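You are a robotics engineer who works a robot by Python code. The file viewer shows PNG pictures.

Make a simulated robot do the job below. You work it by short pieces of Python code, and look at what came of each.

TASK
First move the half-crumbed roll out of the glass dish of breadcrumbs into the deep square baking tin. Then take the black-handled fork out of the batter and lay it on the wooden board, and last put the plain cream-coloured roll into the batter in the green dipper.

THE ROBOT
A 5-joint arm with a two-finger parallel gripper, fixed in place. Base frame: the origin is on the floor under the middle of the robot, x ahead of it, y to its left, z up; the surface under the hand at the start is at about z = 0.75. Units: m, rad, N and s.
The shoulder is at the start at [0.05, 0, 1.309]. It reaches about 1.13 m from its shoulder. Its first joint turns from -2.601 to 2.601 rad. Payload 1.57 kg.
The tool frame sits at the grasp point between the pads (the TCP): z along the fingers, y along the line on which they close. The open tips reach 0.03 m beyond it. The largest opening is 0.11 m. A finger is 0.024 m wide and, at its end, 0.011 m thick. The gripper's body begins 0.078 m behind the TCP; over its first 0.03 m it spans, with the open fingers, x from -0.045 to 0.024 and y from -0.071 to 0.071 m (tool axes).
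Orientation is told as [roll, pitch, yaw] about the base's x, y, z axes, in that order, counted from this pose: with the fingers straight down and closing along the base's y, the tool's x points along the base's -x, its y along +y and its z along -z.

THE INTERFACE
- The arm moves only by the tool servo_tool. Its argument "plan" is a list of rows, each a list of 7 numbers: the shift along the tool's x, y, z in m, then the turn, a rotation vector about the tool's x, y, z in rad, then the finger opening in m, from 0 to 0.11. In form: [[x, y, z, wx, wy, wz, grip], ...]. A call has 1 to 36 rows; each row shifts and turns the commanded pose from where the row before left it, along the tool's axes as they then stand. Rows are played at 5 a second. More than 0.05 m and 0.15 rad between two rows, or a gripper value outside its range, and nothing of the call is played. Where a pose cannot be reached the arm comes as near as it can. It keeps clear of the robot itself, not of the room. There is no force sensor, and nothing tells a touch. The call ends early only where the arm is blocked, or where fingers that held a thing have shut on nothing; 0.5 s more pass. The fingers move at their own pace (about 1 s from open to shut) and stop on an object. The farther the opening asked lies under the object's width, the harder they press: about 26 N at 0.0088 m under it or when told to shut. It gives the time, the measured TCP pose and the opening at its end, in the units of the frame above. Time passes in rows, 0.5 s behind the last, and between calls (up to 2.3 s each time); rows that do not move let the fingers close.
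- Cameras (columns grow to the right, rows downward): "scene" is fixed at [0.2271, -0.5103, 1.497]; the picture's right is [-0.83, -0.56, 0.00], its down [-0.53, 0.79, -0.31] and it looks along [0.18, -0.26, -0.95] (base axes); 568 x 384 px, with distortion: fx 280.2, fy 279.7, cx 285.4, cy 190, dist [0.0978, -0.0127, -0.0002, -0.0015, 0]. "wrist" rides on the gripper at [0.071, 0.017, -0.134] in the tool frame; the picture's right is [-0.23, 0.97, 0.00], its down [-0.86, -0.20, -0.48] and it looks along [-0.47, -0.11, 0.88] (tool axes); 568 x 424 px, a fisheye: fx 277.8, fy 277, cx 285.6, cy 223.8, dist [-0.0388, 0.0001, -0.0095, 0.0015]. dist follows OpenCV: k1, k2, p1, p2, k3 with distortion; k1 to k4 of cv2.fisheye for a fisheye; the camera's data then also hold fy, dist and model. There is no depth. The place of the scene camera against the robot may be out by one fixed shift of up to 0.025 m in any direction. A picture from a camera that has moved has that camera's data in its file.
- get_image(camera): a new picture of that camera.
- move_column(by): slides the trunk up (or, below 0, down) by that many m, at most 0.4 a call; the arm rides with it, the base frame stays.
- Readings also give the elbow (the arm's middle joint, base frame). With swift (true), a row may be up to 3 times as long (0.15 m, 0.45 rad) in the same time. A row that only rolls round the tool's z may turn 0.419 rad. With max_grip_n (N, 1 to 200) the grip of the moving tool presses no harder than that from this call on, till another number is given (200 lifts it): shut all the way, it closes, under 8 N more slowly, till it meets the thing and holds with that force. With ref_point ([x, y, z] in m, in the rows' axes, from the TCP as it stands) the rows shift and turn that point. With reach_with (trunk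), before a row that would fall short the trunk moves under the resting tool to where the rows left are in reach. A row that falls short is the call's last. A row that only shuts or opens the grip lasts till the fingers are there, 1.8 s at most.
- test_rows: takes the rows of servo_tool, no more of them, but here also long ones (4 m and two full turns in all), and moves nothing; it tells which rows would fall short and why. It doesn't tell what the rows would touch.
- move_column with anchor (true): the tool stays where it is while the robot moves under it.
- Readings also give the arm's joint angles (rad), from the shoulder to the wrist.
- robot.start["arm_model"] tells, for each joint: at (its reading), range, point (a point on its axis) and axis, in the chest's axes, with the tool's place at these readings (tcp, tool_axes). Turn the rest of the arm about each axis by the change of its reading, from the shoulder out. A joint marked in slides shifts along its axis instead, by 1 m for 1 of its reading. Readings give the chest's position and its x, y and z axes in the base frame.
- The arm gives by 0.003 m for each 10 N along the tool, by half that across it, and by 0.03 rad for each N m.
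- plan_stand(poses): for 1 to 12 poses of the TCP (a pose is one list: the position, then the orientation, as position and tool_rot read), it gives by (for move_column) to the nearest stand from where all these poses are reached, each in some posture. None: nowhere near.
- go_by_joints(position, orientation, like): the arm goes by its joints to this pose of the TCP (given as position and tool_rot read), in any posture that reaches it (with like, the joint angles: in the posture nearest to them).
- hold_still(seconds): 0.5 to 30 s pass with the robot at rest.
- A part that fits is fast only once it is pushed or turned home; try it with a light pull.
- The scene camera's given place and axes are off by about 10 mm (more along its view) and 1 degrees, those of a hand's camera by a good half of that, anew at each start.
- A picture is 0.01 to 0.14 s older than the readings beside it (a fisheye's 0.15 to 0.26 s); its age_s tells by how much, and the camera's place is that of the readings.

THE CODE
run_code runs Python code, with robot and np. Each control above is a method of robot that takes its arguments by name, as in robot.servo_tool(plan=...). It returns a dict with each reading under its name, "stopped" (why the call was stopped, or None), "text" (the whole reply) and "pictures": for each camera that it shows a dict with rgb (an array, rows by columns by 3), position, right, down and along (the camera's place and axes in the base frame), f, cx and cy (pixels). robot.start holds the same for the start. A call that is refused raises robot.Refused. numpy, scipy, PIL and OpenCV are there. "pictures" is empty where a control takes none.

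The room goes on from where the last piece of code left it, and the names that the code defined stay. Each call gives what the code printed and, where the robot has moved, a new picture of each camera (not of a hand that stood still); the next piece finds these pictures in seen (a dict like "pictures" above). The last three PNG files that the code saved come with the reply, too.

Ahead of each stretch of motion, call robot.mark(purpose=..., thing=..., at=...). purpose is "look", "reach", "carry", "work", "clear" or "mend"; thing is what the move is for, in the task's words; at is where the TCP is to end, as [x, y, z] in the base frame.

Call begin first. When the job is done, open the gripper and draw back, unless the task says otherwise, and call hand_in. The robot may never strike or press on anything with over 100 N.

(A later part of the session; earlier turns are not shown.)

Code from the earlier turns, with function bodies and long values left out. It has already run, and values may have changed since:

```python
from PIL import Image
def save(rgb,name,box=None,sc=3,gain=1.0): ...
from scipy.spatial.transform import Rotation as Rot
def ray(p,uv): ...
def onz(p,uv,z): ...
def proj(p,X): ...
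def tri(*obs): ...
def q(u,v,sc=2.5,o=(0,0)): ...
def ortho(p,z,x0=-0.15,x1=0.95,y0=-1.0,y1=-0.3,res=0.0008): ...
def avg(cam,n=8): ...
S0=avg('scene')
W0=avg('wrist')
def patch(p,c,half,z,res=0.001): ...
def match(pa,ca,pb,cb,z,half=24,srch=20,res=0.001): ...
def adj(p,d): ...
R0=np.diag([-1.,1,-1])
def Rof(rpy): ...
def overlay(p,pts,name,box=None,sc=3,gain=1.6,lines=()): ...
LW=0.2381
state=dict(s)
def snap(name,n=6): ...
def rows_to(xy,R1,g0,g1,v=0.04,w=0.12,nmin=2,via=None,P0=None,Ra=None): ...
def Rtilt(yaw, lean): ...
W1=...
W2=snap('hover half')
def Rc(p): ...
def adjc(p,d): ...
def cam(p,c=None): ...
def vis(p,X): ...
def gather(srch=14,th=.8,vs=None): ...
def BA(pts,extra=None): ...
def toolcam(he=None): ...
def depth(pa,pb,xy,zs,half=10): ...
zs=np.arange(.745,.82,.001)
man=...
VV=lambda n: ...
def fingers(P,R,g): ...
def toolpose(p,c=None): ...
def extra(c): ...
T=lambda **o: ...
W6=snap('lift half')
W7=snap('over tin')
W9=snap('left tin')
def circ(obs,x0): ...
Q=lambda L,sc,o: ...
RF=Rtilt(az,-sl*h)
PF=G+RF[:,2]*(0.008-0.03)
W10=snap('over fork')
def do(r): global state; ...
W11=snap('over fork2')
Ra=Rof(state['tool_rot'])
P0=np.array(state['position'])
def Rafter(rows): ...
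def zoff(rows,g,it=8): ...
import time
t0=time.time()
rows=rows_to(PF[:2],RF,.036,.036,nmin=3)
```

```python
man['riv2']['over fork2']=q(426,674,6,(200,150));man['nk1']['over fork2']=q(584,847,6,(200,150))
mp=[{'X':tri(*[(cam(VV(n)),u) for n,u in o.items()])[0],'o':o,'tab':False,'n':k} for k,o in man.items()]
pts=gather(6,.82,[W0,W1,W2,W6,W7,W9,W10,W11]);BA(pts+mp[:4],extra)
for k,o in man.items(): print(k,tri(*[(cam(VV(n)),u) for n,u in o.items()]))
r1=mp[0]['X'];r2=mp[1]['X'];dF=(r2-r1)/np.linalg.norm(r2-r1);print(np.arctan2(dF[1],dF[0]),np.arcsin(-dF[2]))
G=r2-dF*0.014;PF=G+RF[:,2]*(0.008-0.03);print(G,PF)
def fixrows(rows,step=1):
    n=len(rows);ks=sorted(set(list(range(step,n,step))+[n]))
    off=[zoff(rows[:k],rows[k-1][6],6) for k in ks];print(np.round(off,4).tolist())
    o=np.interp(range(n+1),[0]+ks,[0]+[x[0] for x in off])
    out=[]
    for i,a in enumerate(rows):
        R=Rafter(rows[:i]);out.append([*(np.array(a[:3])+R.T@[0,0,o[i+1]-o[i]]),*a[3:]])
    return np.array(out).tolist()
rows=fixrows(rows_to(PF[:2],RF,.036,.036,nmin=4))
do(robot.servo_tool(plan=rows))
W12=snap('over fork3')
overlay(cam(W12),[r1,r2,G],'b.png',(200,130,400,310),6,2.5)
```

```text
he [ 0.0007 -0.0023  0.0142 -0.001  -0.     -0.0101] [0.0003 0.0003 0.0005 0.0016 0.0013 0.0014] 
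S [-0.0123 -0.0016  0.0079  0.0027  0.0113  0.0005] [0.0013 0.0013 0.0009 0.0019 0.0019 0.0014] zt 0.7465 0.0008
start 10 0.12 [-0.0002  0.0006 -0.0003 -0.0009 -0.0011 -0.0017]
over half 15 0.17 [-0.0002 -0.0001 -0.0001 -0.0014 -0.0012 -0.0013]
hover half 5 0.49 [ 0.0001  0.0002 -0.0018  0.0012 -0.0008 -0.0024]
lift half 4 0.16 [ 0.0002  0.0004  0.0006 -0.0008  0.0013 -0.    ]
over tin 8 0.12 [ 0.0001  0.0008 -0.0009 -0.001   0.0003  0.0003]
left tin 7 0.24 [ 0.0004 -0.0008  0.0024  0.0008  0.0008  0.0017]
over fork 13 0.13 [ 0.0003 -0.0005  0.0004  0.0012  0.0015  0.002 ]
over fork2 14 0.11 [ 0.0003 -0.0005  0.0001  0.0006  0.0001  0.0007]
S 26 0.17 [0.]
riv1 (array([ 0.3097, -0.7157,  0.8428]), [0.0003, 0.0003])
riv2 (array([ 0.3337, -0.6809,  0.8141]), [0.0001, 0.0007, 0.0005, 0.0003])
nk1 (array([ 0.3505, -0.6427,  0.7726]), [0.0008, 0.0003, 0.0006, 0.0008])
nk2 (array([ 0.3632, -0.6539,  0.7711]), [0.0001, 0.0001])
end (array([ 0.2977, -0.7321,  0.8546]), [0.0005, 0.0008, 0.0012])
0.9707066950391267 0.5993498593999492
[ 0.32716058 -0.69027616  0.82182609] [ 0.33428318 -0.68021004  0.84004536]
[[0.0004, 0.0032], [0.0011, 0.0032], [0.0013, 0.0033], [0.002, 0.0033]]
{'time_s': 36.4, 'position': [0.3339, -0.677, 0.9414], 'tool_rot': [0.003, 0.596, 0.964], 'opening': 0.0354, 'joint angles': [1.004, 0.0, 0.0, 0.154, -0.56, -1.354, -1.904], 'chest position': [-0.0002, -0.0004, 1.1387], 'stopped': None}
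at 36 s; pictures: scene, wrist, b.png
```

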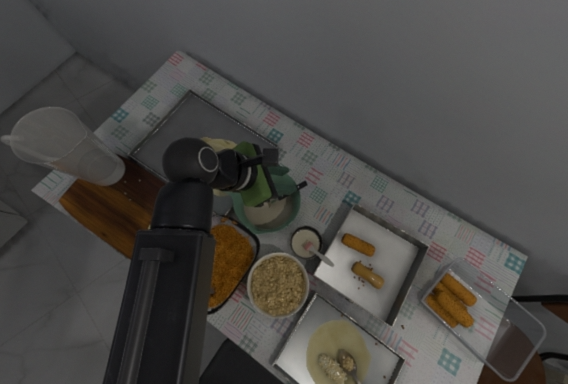

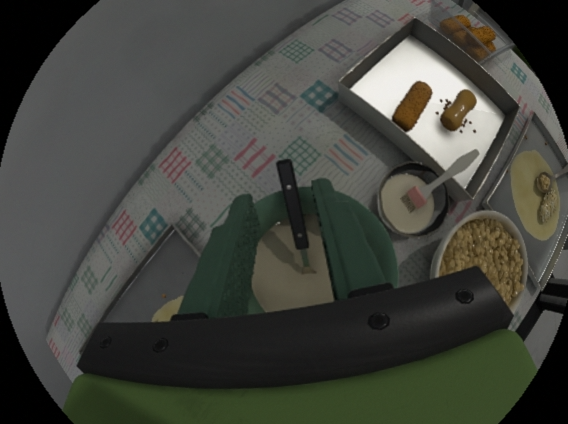

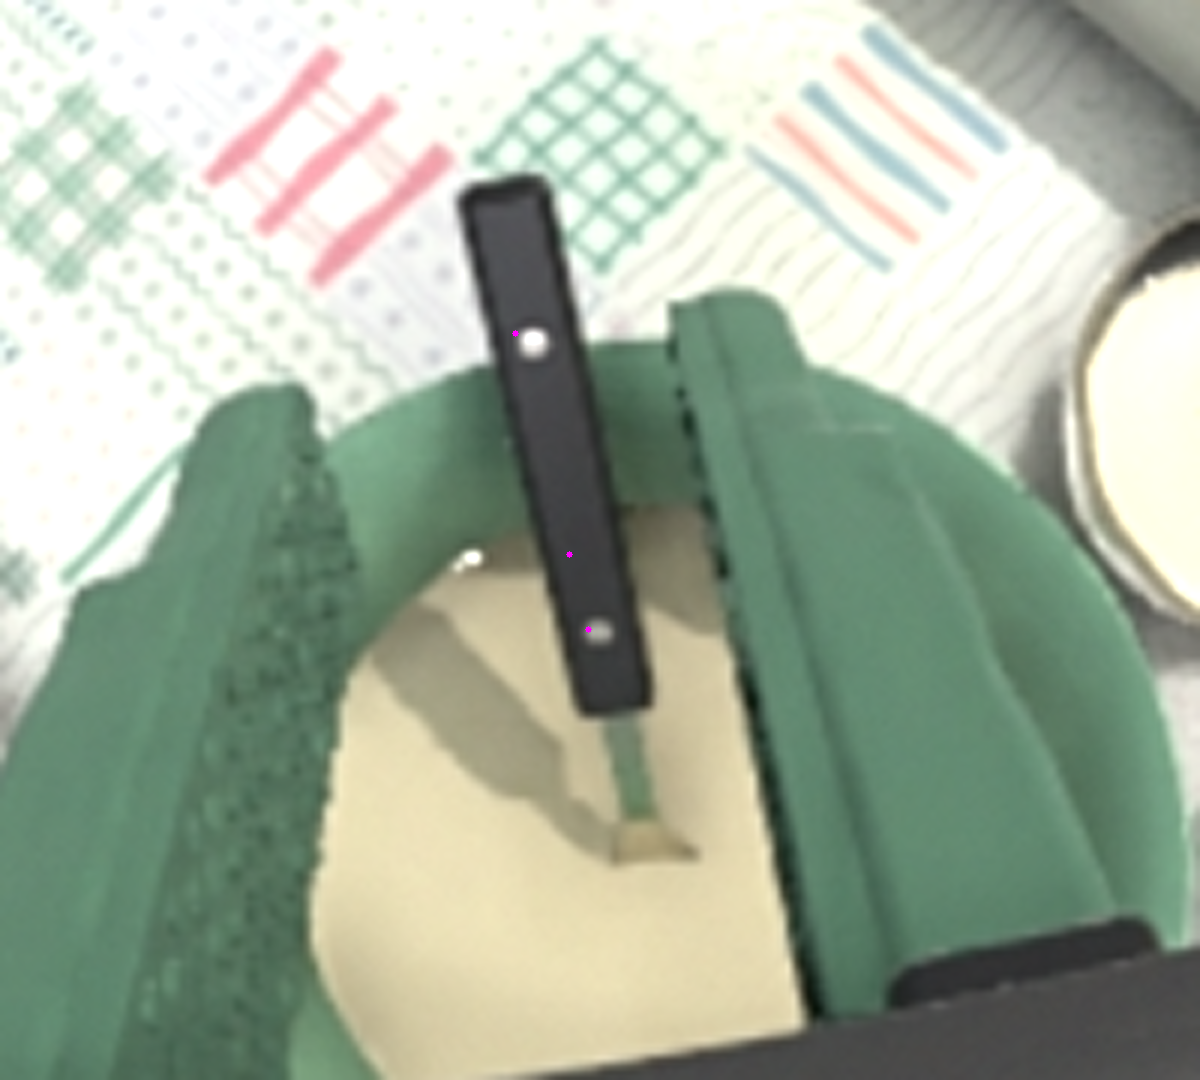

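```python
man['riv2']['over fork3']=q(598,631,6,(200,130));man['riv1']['over fork3']=q(534,342,6,(200,130));man['nk1']['over fork3']=q(701,856,6,(200,130));man['nk2']['over fork3']=q(611,864,6,(200,130))
mp=[{'X':tri(*[(cam(VV(n)),u) for n,u in o.items()])[0],'o':o,'tab':False,'n':k} for k,o in man.items()]
pts=gather(6,.82,[W0,W1,W2,W6,W7,W9,W10,W11,W12]);BA(pts+mp[:4],extra)
r1=mp[0]['X'];r2=mp[1]['X']
Pn,Rn=toolpose(W12);print(Pn,r1,r2)
for dz in(-.098,-.101,-.104):
    print(dz,[(Rn.T@(x-Pn-[0,0,dz])).round(4) for x in(r1,r2,mp[2]['X'],mp[3]['X'])])
def topz(dz):
    a,b=[Rn.T@(x-Pn-[0,0,dz]) for x in(r1,r2)];return a+(b-a)*a[0]/(a[0]-b[0])
dz=min(np.arange(-.12,-.08,.0002),key=lambda d:abs(topz(d)[2]-.021));print(dz,topz(dz))
if abs(topz(dz)[1])<.003:
    do(robot.move_column(by=float(dz)))
    W13=snap('at fork');overlay(cam(W13),[r1,r2],'b.png',(160,80,420,320),5,2.5)
```

```text
he [ 0.0006 -0.0021  0.0142 -0.0002  0.     -0.0103] [0.0003 0.0003 0.0005 0.0014 0.0012 0.0013] 
S [-0.0119 -0.0012  0.0076  0.0024  0.0123  0.001 ] [0.0012 0.0012 0.0008 0.0018 0.0018 0.0013] zt 0.7466 0.0007
start 10 0.13 [-0.0001  0.0007 -0.0003 -0.0011 -0.0011 -0.0018]
over half 16 0.16 [-0.0001 -0.0003 -0.0001 -0.0013 -0.0011 -0.0015]
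hover half 5 0.45 [ 0.0001  0.0001 -0.002   0.0012 -0.0013 -0.0022]
lift half 4 0.15 [ 0.0002  0.0003  0.0006 -0.0006  0.0013 -0.    ]
over tin 8 0.12 [ 0.0001  0.0008 -0.0009 -0.0011  0.0004  0.0003]
left tin 7 0.22 [ 0.0005 -0.0008  0.0023  0.0008  0.001   0.0017]
over fork 13 0.12 [ 0.0005 -0.0004  0.0005  0.001   0.0016  0.002 ]
over fork2 14 0.09 [ 0.0005 -0.0004  0.0002  0.0004  0.0004  0.0004]
over fork3 19 0.07 [-0.0008 -0.0002  0.0001  0.0007 -0.0004  0.0003]
S 26 0.19 [0.]
[ 0.33404078 -0.67700591  0.94028661] [ 0.30937327 -0.71321278  0.84556992] [ 0.33322555 -0.68036157  0.81462734]
-0.098 [array([ 0.038 , -0.0005,  0.022 ]), array([-0.0129, -0.0013,  0.0247]), array([-0.0702,  0.0069,  0.0353]), array([-0.0693, -0.0094,  0.0365])]
-0.101 [array([ 0.0397, -0.0005,  0.0195]), array([-0.0112, -0.0013,  0.0222]), array([-0.0685,  0.0069,  0.0328]), array([-0.0676, -0.0094,  0.034 ])]
-0.104 [array([ 0.0414, -0.0005,  0.017 ]), array([-0.0095, -0.0013,  0.0197]), array([-0.0668,  0.0069,  0.0304]), array([-0.0659, -0.0094,  0.0315])]
-0.10179999999999947 [ 0.         -0.00113736  0.02095202]
{'time_s': 38.0, 'position': [0.3344, -0.6772, 0.8392], 'tool_rot': [0.001, 0.596, 0.964], 'opening': 0.0354, 'joint angles': [1.005, 0.0, 0.0, 0.152, -0.562, -1.354, -1.904], 'chest position': [0.0, -0.0001, 1.036], 'stopped': None}
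at 38 s; pictures: scene, wrist, b.png
```

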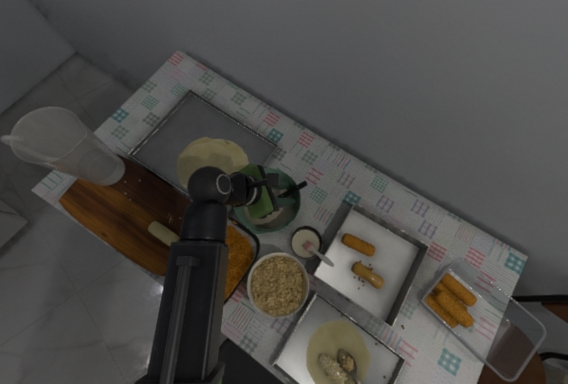

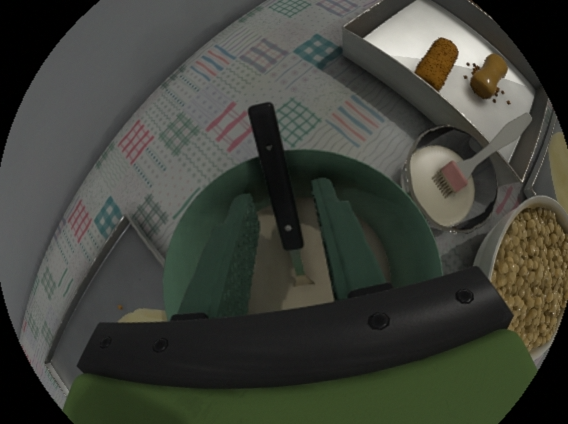

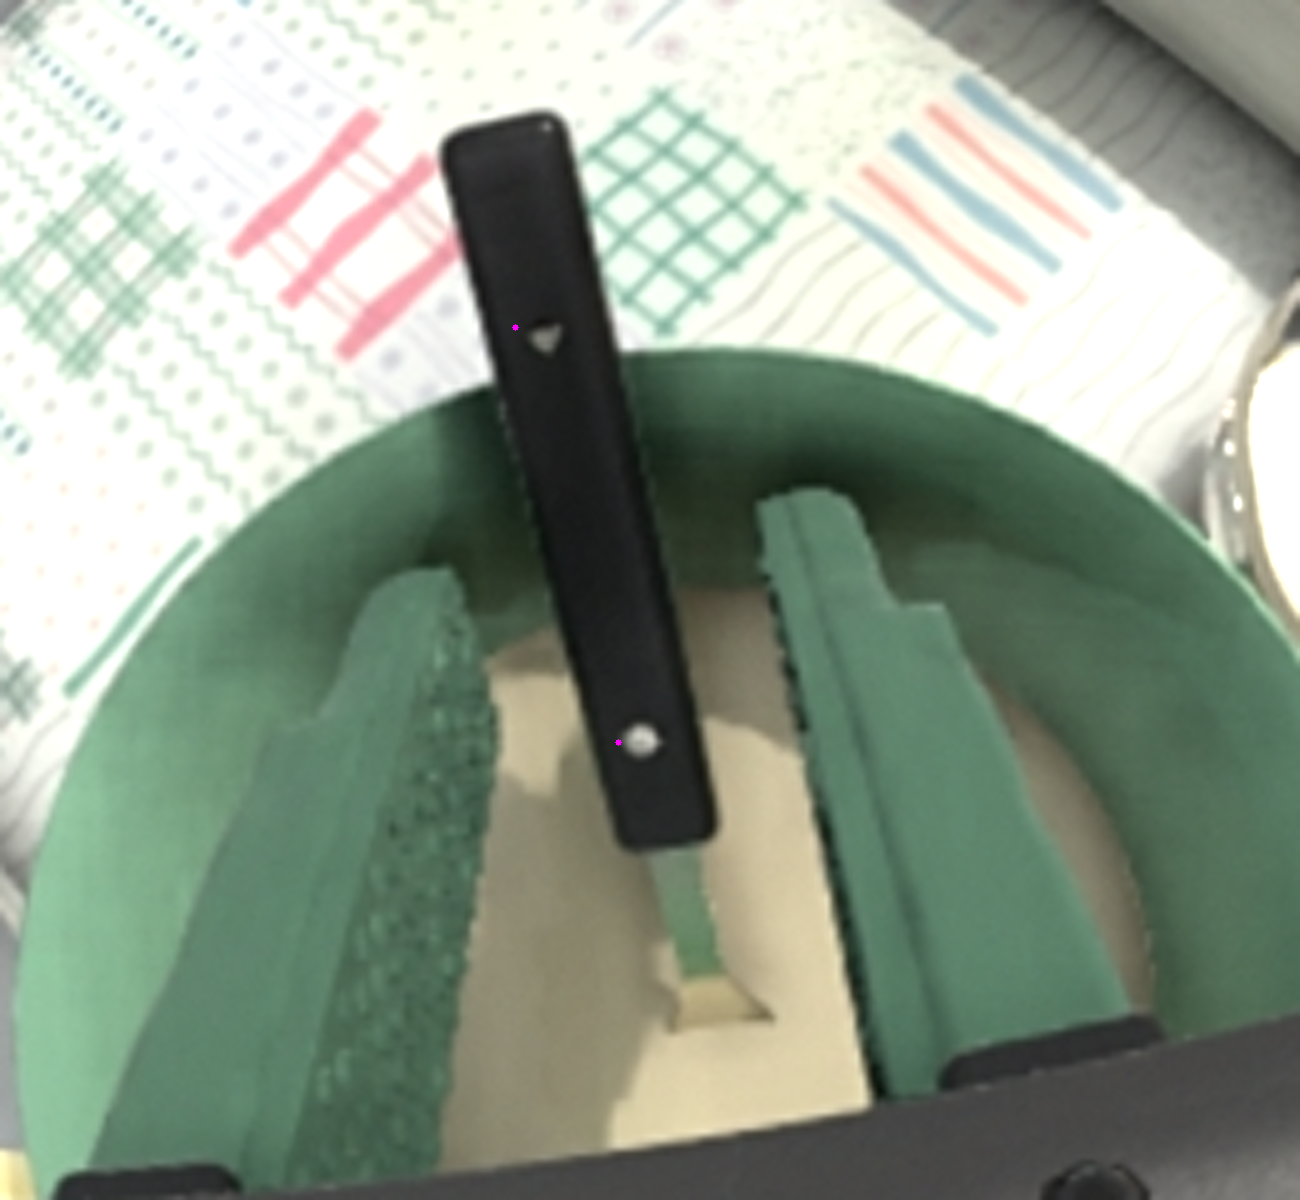

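```python
u1=q(545,338,5,(160,80));u2=q(641,741,5,(160,80))
for z in(.016,.021,.026,.031):
    a,b=onz(toolcam(),u1,z-.001),onz(toolcam(),u2,z);print(z,a.round(4),b.round(4),np.linalg.norm(a-b).round(4))
print(tri((cam(W13),u1),(cam(W12),man['riv1']['over fork3']),(cam(W1),man['riv1']['over half'])),tri((cam(W13),u2),(cam(W2),man['riv2']['hover half']),(cam(W1),man['riv2']['over half'])))
do(robot.servo_tool(plan=[[0,0,0,0,0,0,0.0]],max_grip_n=20))
W14=snap('grip fork');overlay(cam(W14),[],'b.png',(160,80,420,320),5,2.5)
```

```text
0.016 [0.0385 0.0011 0.015 ] [-0.0088  0.0003  0.016 ] 0.0474
0.021 [0.0375 0.0005 0.02  ] [-0.0116 -0.0003  0.021 ] 0.0491
0.026 [ 0.0365 -0.0001  0.025 ] [-0.0143 -0.0009  0.026 ] 0.0508
0.031 [ 0.0354 -0.0007  0.03  ] [-0.0171 -0.0015  0.031 ] 0.0526
(array([ 0.3092, -0.7113,  0.8468]), [0.0019, 0.0014, 0.0007]) (array([ 0.3326, -0.6787,  0.8162]), [0.0014, 0.0008, 0.0014])
{'time_s': 39.3, 'position': [0.3343, -0.6776, 0.8394], 'tool_rot': [0.0, 0.596, 0.957], 'opening': 0.0132, 'joint angles': [1.005, 0.0, 0.0, 0.154, -0.56, -1.353, -1.902], 'chest position': [0.0, -0.0001, 1.0362], 'stopped': None}
at 39 s; pictures: scene, wrist, b.png
```

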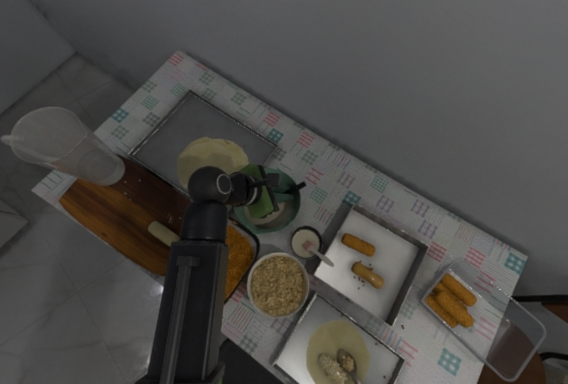

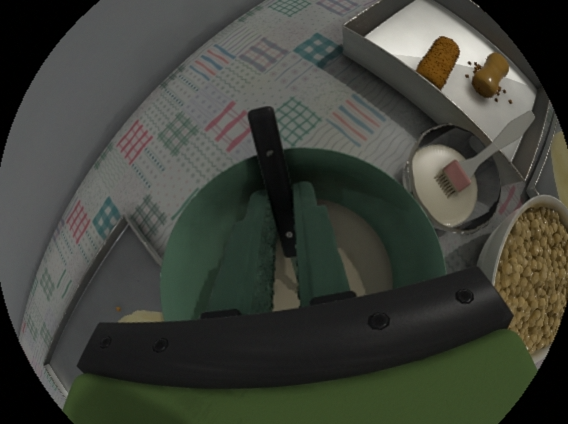

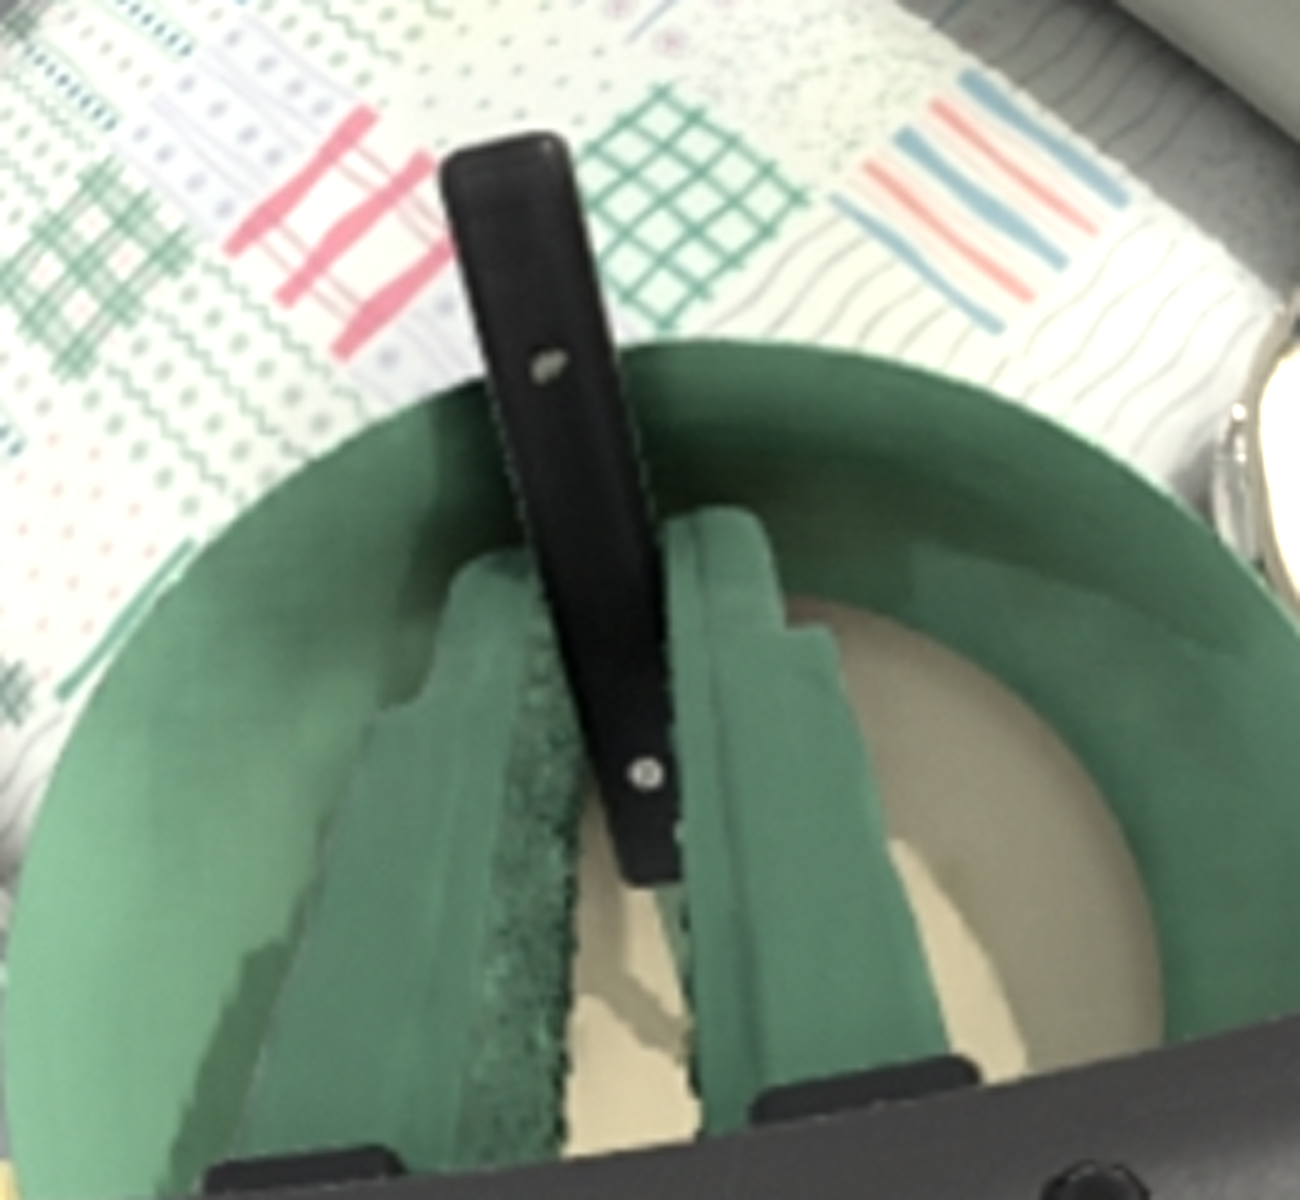

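```python
robot.mark(purpose='carry',thing='black-handled fork',at=[0.58,-0.502,0.792])
do(robot.move_column(by=0.11))
Wd=snap('fork up0',2)
do(robot.hold_still(seconds=3))
W15=snap('fork up');Sc=avg('scene')
overlay(cam(Wd),[],'a.png',(160,80,420,320),4,2)
overlay(cam(W15),[],'b.png',(160,80,420,320),5,2)
overlay(cam(Sc),[],'c.png',(200,140,330,250),9,2.5)
```

```text
{'time_s': 41.0, 'position': [0.3335, -0.6772, 0.9496], 'tool_rot': [0.002, 0.597, 0.959], 'opening': 0.0131, 'joint angles': [1.005, 0.0, 0.0, 0.152, -0.56, -1.353, -1.902], 'chest position': [0.0007, -0.0003, 1.1465], 'stopped': None}
{'time_s': 44.0, 'position': [0.3337, -0.6772, 0.9492], 'tool_rot': [0.002, 0.597, 0.959], 'opening': 0.0131, 'joint angles': [1.005, 0.0, 0.0, 0.152, -0.56, -1.353, -1.902], 'chest position': [0.0007, -0.0002, 1.1462], 'stopped': None}
at 44 s; pictures: scene, wrist, a.png, b.png, c.png
```

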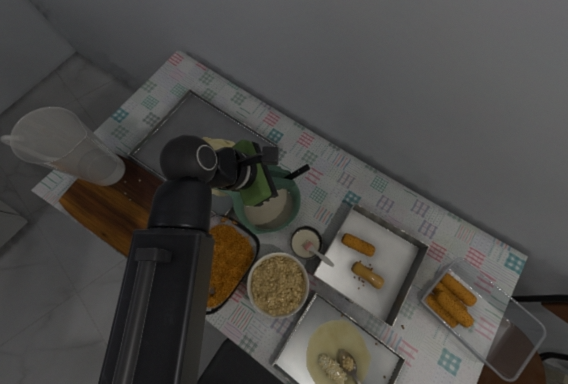

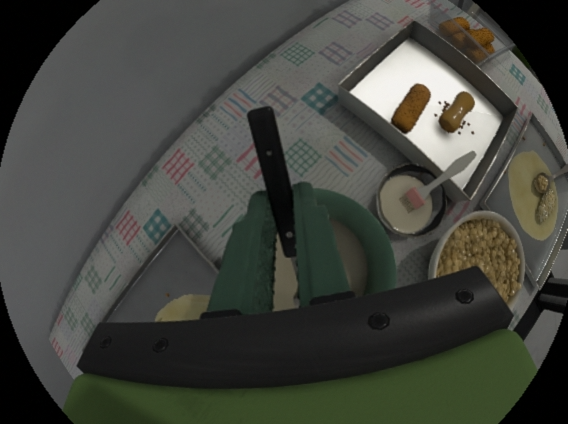

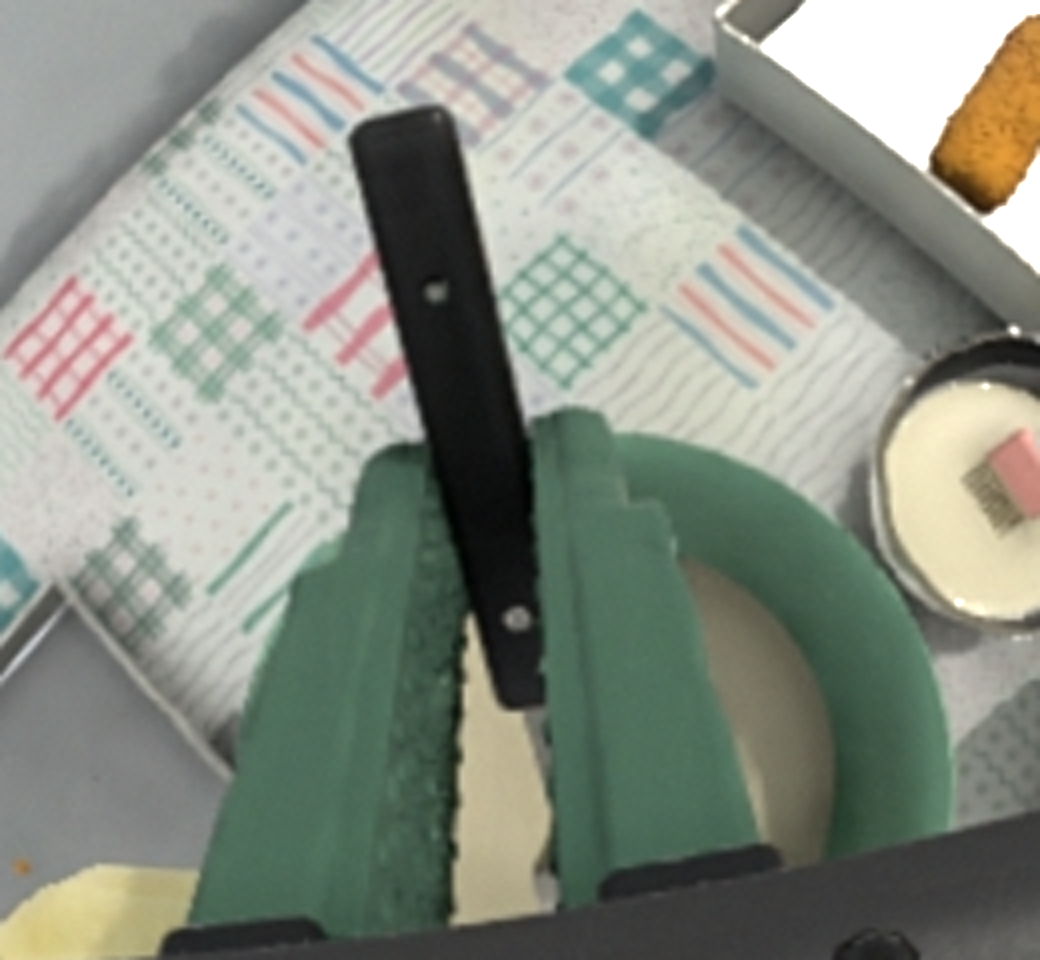

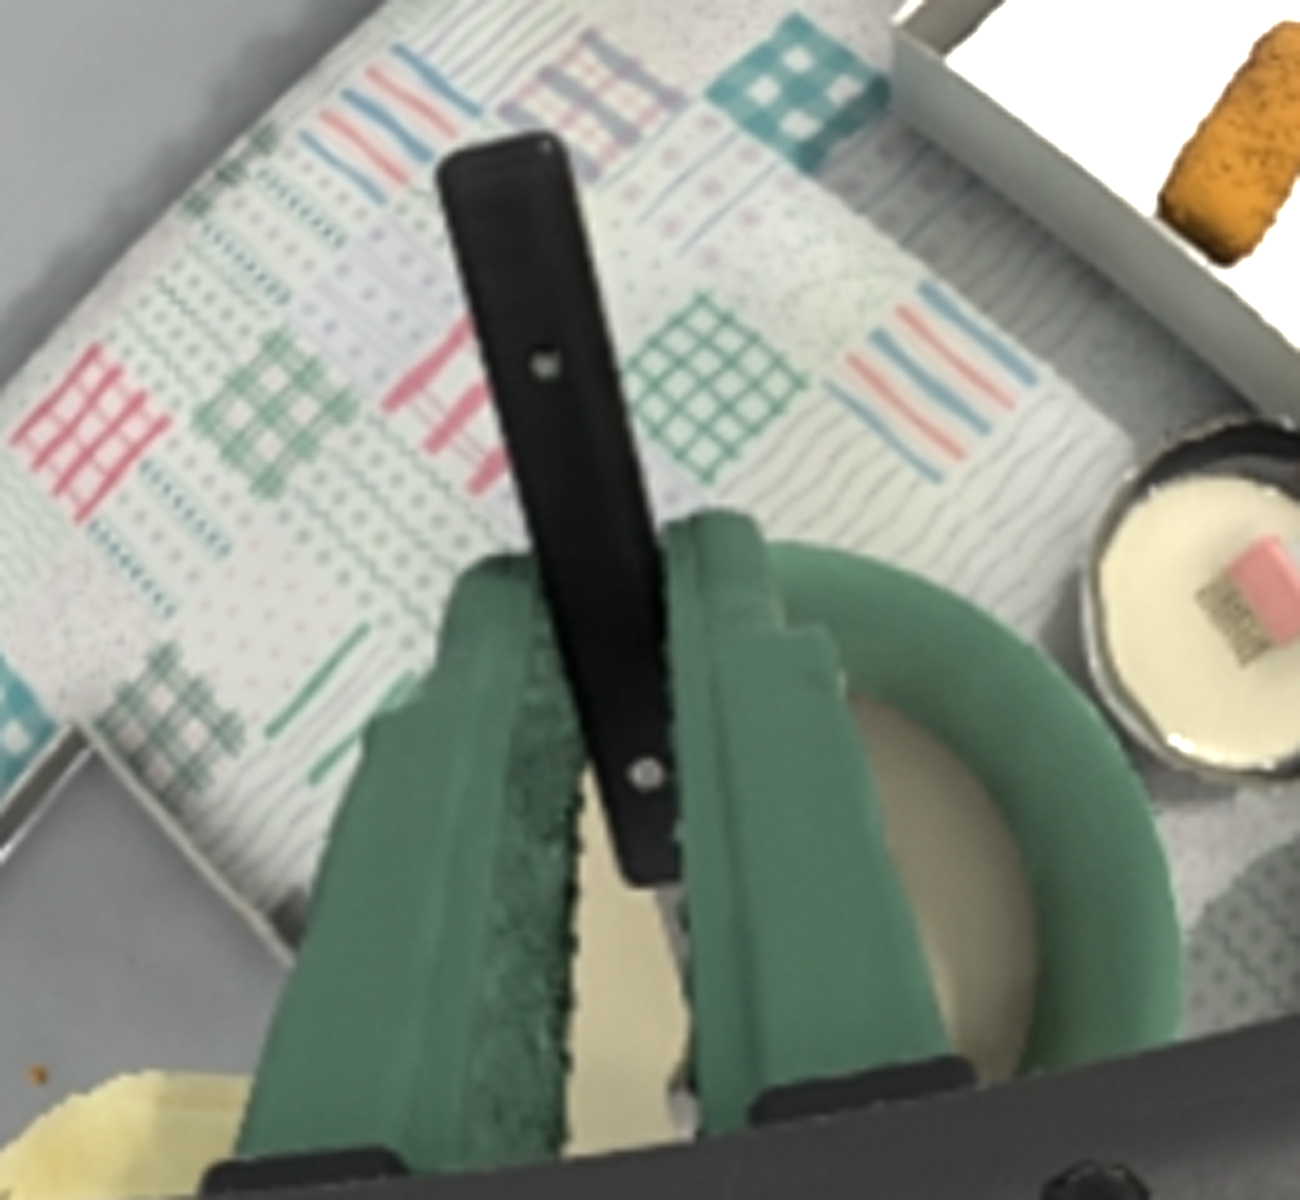

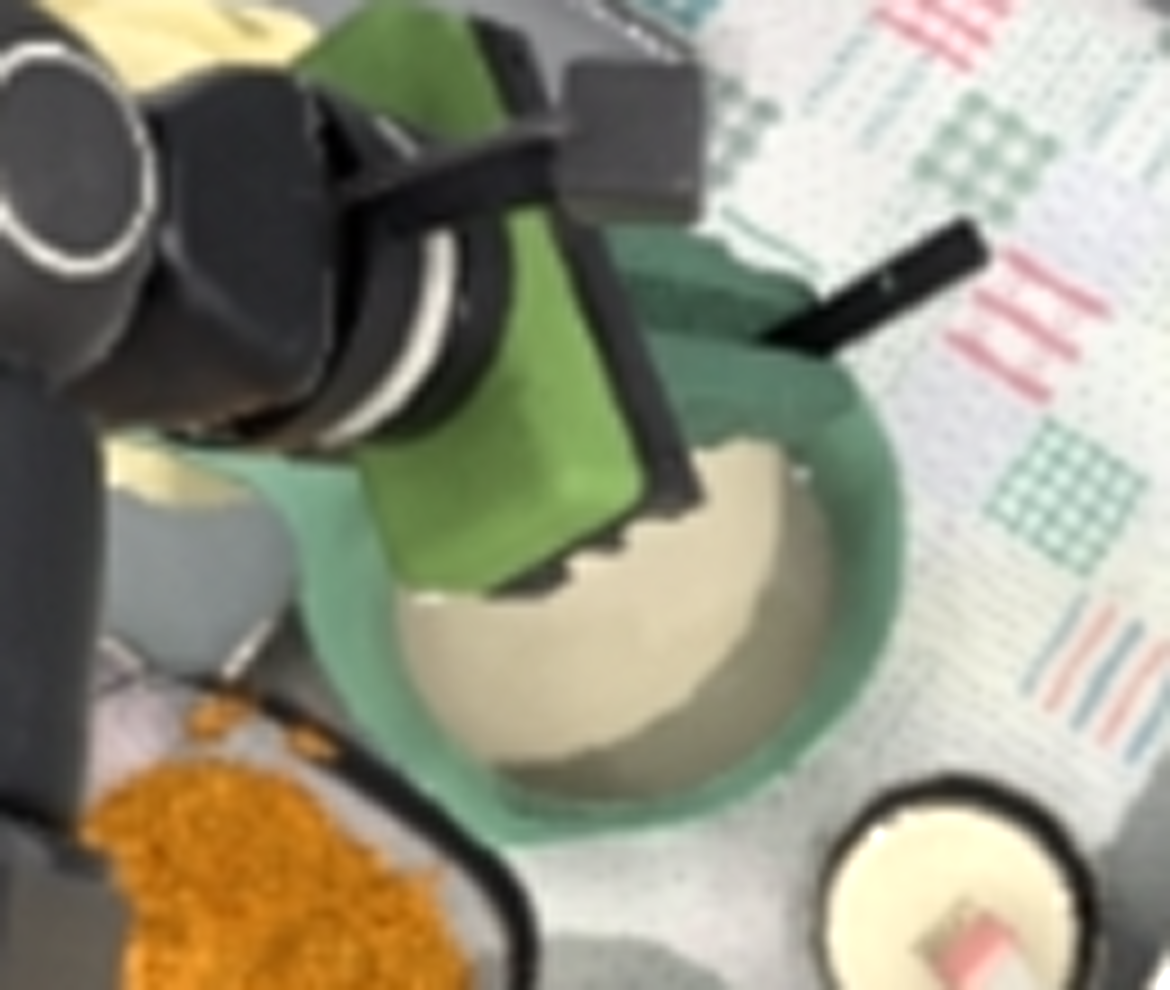

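```python
yw=0.28;RB=Rtilt(yw,0.04*np.array([np.cos(yw),np.sin(yw)]))
rows=rows_to((0.571,-0.4995),RB,0,0,v=0.028,w=0.09)
print(len(rows),robot.test_rows(plan=rows)['text'])
def fixseq(rows,step=2):
    rows=[list(a) for a in rows];n=len(rows);k0=0
    for k in sorted(set(list(range(step,n,step))+[n])):
        o,w=zoff(rows[:k],rows[k-1][6],6);print(k,round(o,4),round(w,4),end='; ')
        for i in range(k0,k):
            rows[i][:3]=(np.array(rows[i][:3])+Rafter(rows[:i]).T@[0,0,o/(k-k0)]).tolist()
        k0=k
    print();return rows
def endpose(rows):
    P=np.array(state['position']);R=Rof(state['tool_rot'])
    for a in rows: P=P+R@np.array(a[:3]);R=R@Rot.from_rotvec(a[3:6]).as_matrix()
    return P,R
rows=fixseq(rows);print(endpose(rows)[0])
do(robot.servo_tool(plan=rows))
W16=snap('over board');Sd=avg('scene')
overlay(cam(W16),[],'a.png',None,2.5,1.8)
overlay(cam(Sd),[],'c.png',(0,90,220,290),6,2.2)
```

```text
15 every row is in reach
2 -0.0001 0.0032; 4 0.0006 0.0032; 6 0.0003 0.0031; 8 -0.0002 0.0031; 10 -0.0003 0.003; 12 -0.0004 0.003; 14 -0.0007 0.003; 15 -0.0003 0.003; 
[ 0.571      -0.4995      0.90705491]
{'time_s': 47.5, 'position': [0.5714, -0.5008, 0.908], 'tool_rot': [-0.001, -0.04, 0.284], 'opening': 0.0131, 'joint angles': [0.777, 0.0, 0.0, 0.197, 0.035, -1.552, -1.063], 'chest position': [0.0008, -0.0002, 1.1463], 'stopped': None}
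at 48 s; pictures: scene, wrist, a.png, c.png
```

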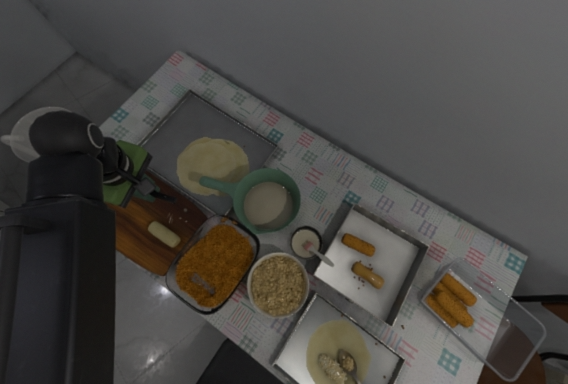

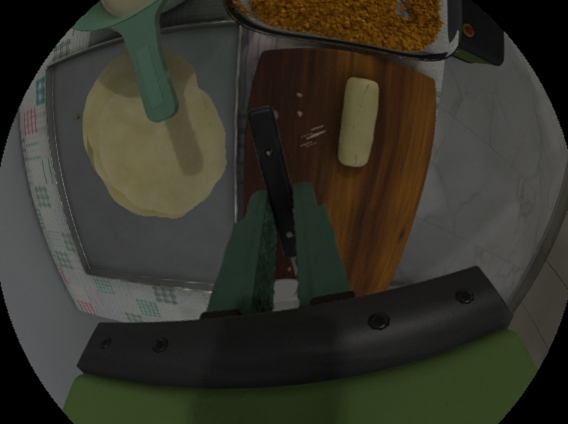

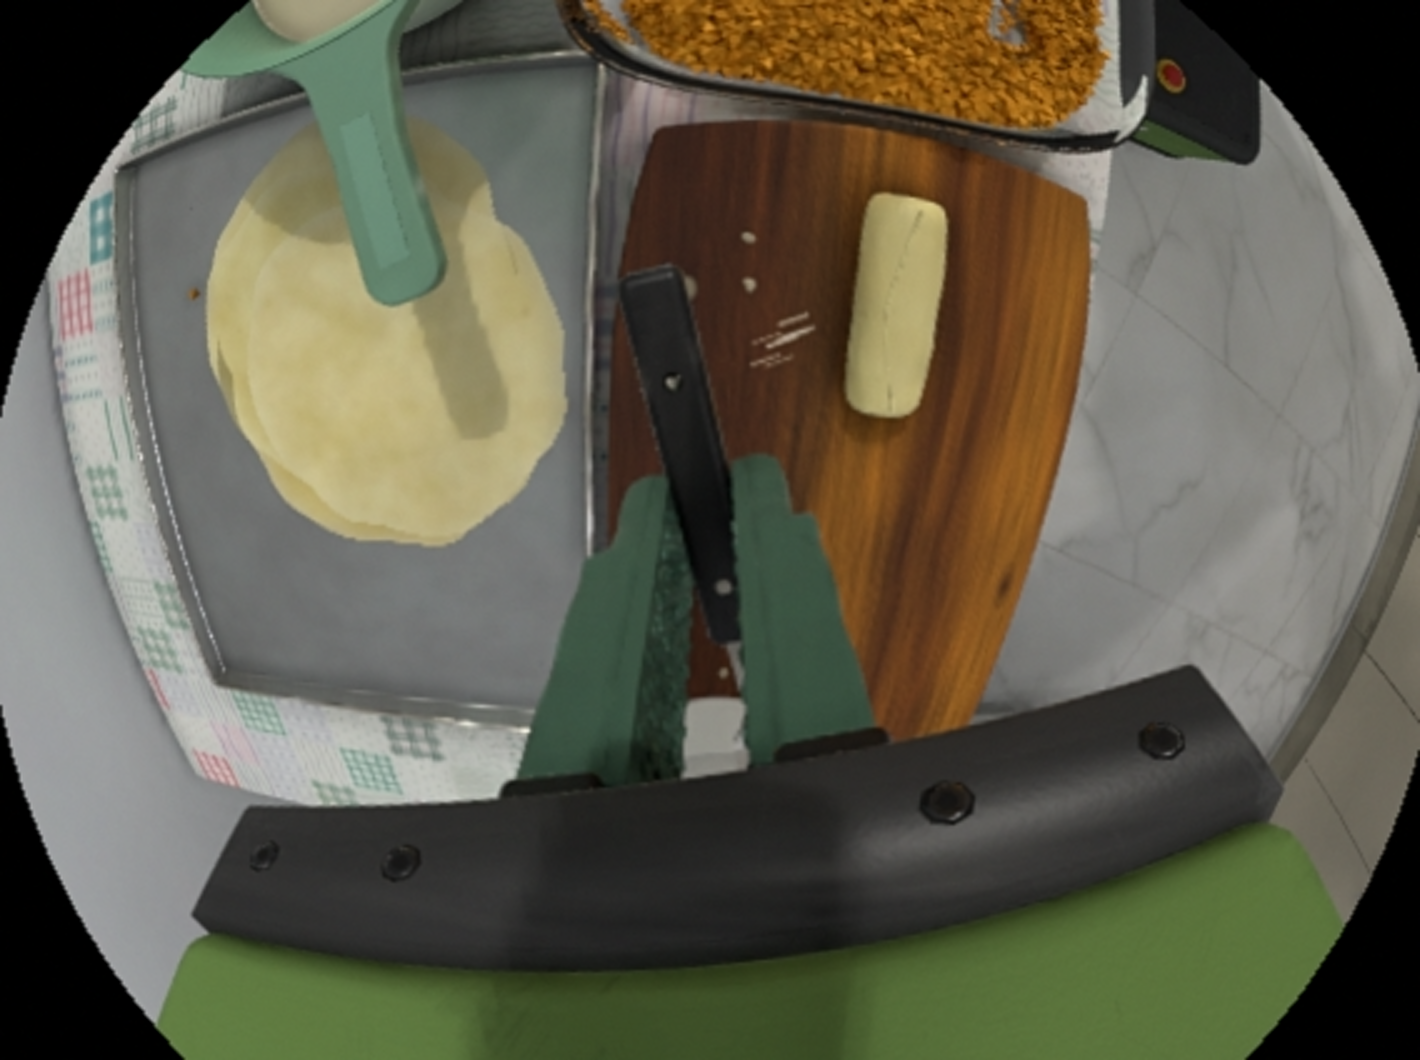

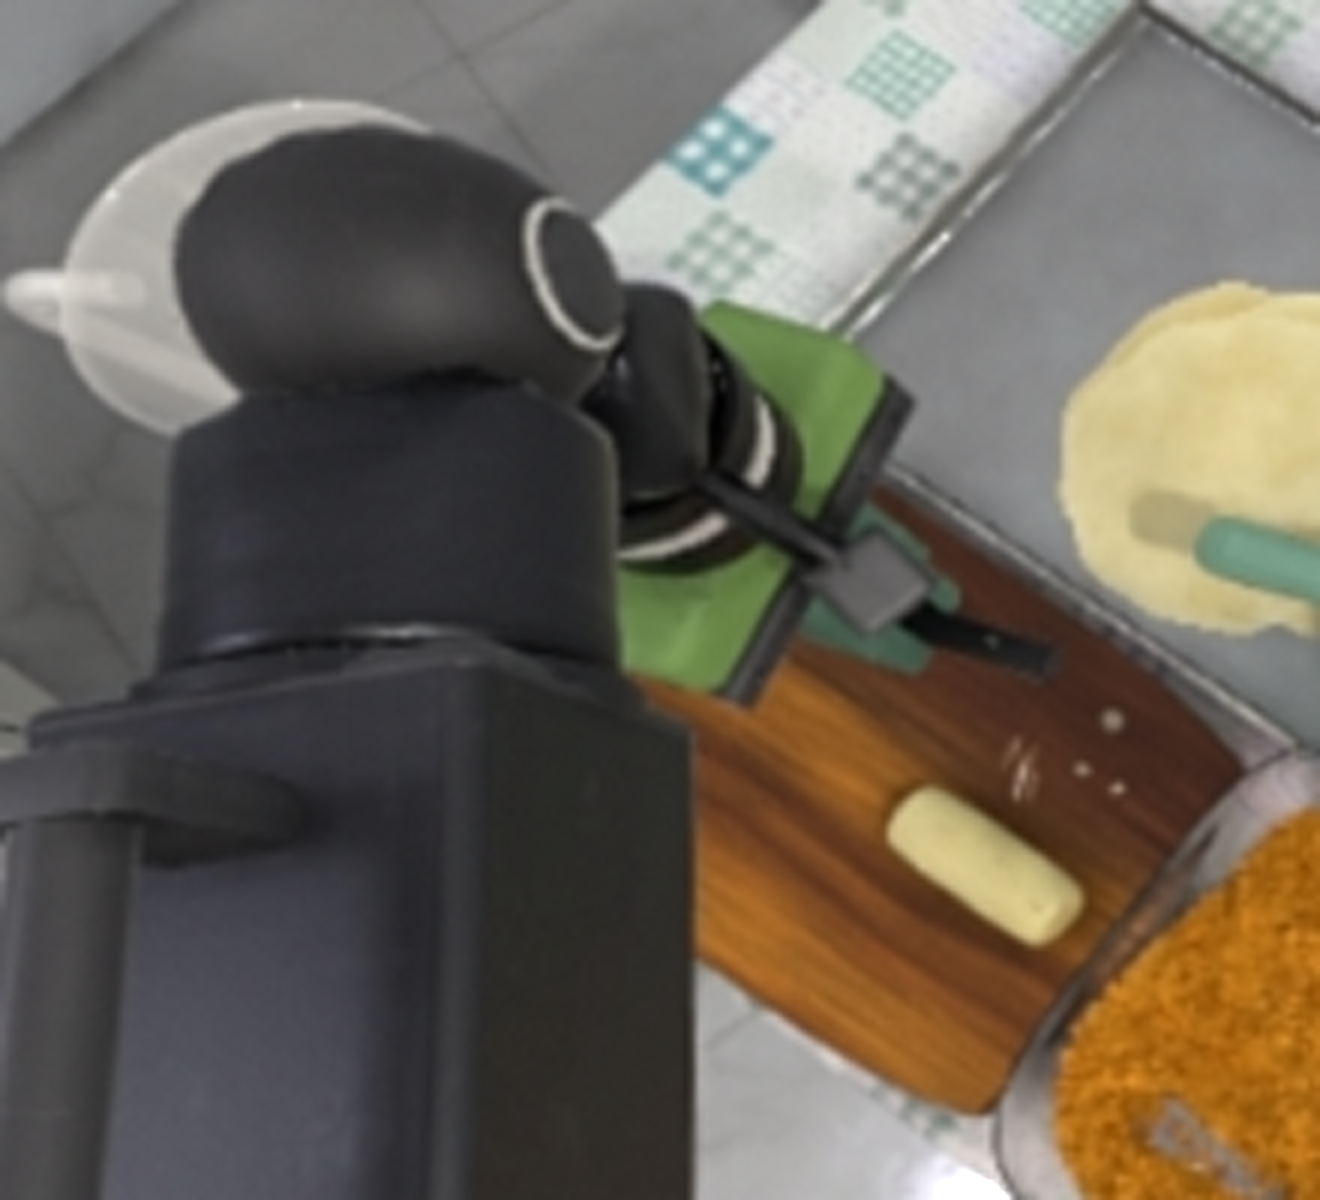

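```python
for a,b,c in [((337,429),(594,558),(748,238)),((303,409),(604,579),(749,285))]:
    print('board',tri((cam(S0),q(*a,6,(130,150))),(cam(W1),q(*b)),(cam(W16),q(*c))))
for xy in [(.553,-.475),(.52,-.49),(.66,-.362),(.62,-.39),(.53,-.385),(.6,-.36)]: print(xy,depth(S0,W16,xy,zs,15),depth(W1,W16,xy,zs,15))
print('plain',T(Sa=(410,586),W1=(677,570),W16=(896,308)))
print('dipper handle end',tri((cam(Sd),q(1196,543,6,(0,90))),(cam(W16),q(410,301))))
print(toolpose(W16))
Image.fromarray(np.vstack([ortho(cam(p),0.776,.44,.72,-.56,-.38,0.0003) for p in (W16,S0)])).save('a.png')
```

```text
board (array([ 0.5134, -0.4911,  0.7596]), [0.0005, 0.0017, 0.0018])
board (array([ 0.532 , -0.4894,  0.7584]), [0.0005, 0.0017, 0.0021])
(0.553, -0.475) (0.751, 0.85) (0.787, 0.56)
(0.52, -0.49) (0.757, 0.79) (0.76, 0.43)
(0.66, -0.362) (0.764, 0.95) (0.765, 0.92)
(0.62, -0.39) (0.767, 0.95) (0.766, 0.93)
(0.53, -0.385) (0.767, 0.89) (0.766, 0.91)
(0.6, -0.36) (0.764, 0.98) (0.764, 0.97)
plain (array([ 0.5322, -0.435 ,  0.771 ]), [0.0006, 0.0026, 0.003])
dipper handle end (array([ 0.5285, -0.5924,  0.8282]), [0.0013, 0.0013])
(array([ 0.57039045, -0.50009098,  0.90784546]), array([[-9.58959501e-01, -2.81234850e-01,  3.59560775e-02],
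       [-2.81016992e-01,  9.59633497e-01,  1.01384255e-02],
       [-3.73524338e-02, -4.29451877e-04, -9.99337146e-01]]))
at 48 s; pictures: a.png
```

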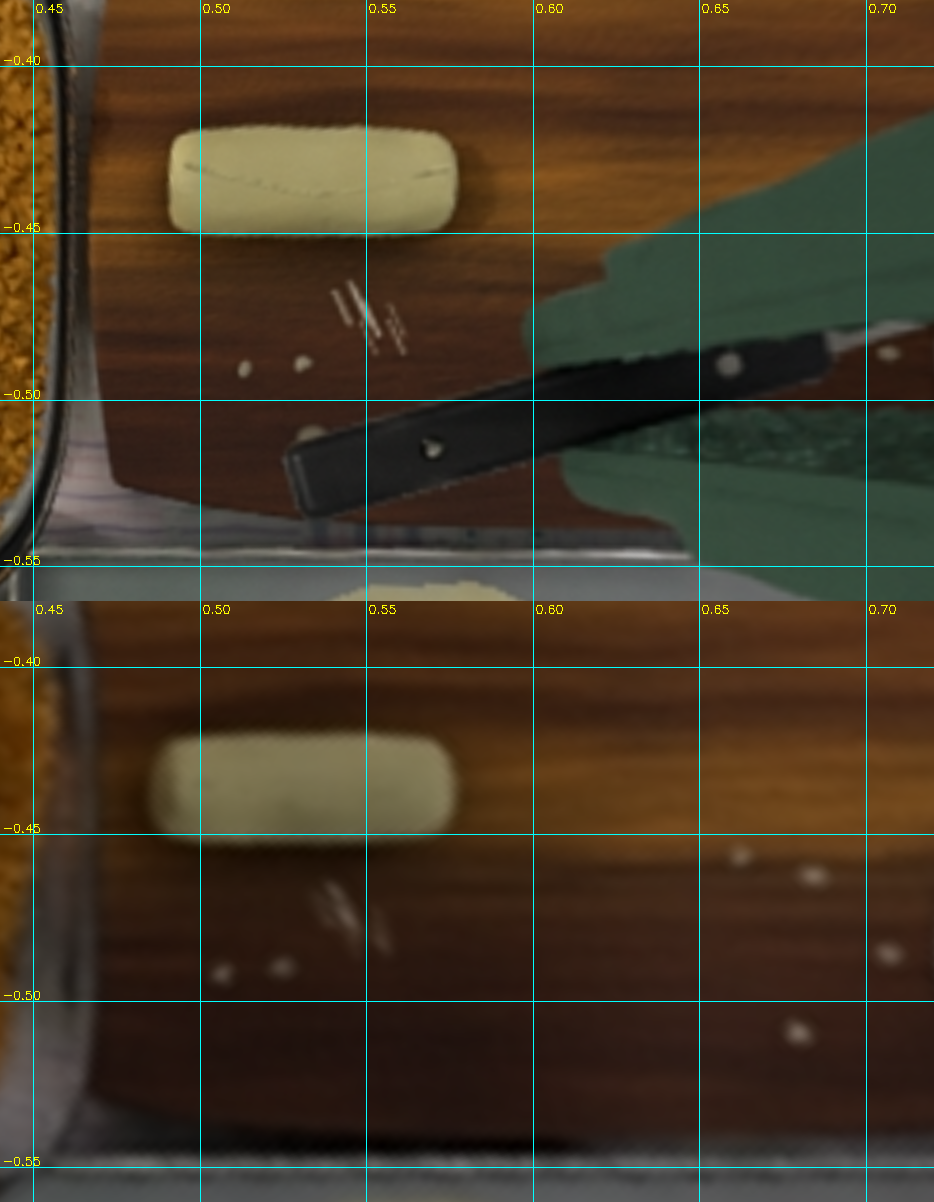

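```python
do(robot.move_column(by=0.7935-0.908))
W17=snap('fork down');Se=avg('scene')
overlay(cam(W17),[],'b.png',(160,80,420,320),5,2.5)
overlay(cam(Se),[],'c.png',(0,90,220,290),6,2.2)
```

```text
{'time_s': 49.7, 'position': [0.5711, -0.5001, 0.7966], 'tool_rot': [0.0, -0.023, 0.285], 'opening': 0.0131, 'joint angles': [0.771, 0.0, 0.0, 0.201, 0.017, -1.56, -1.056], 'chest position': [-0.0022, 0.0016, 1.0331], 'stopped': 'the arm was blocked; the commanded pose is now the measured one'}
!! stopped: the arm was blocked; the commanded pose is now the measured one
at 50 s; pictures: scene, wrist, b.png, c.png
```

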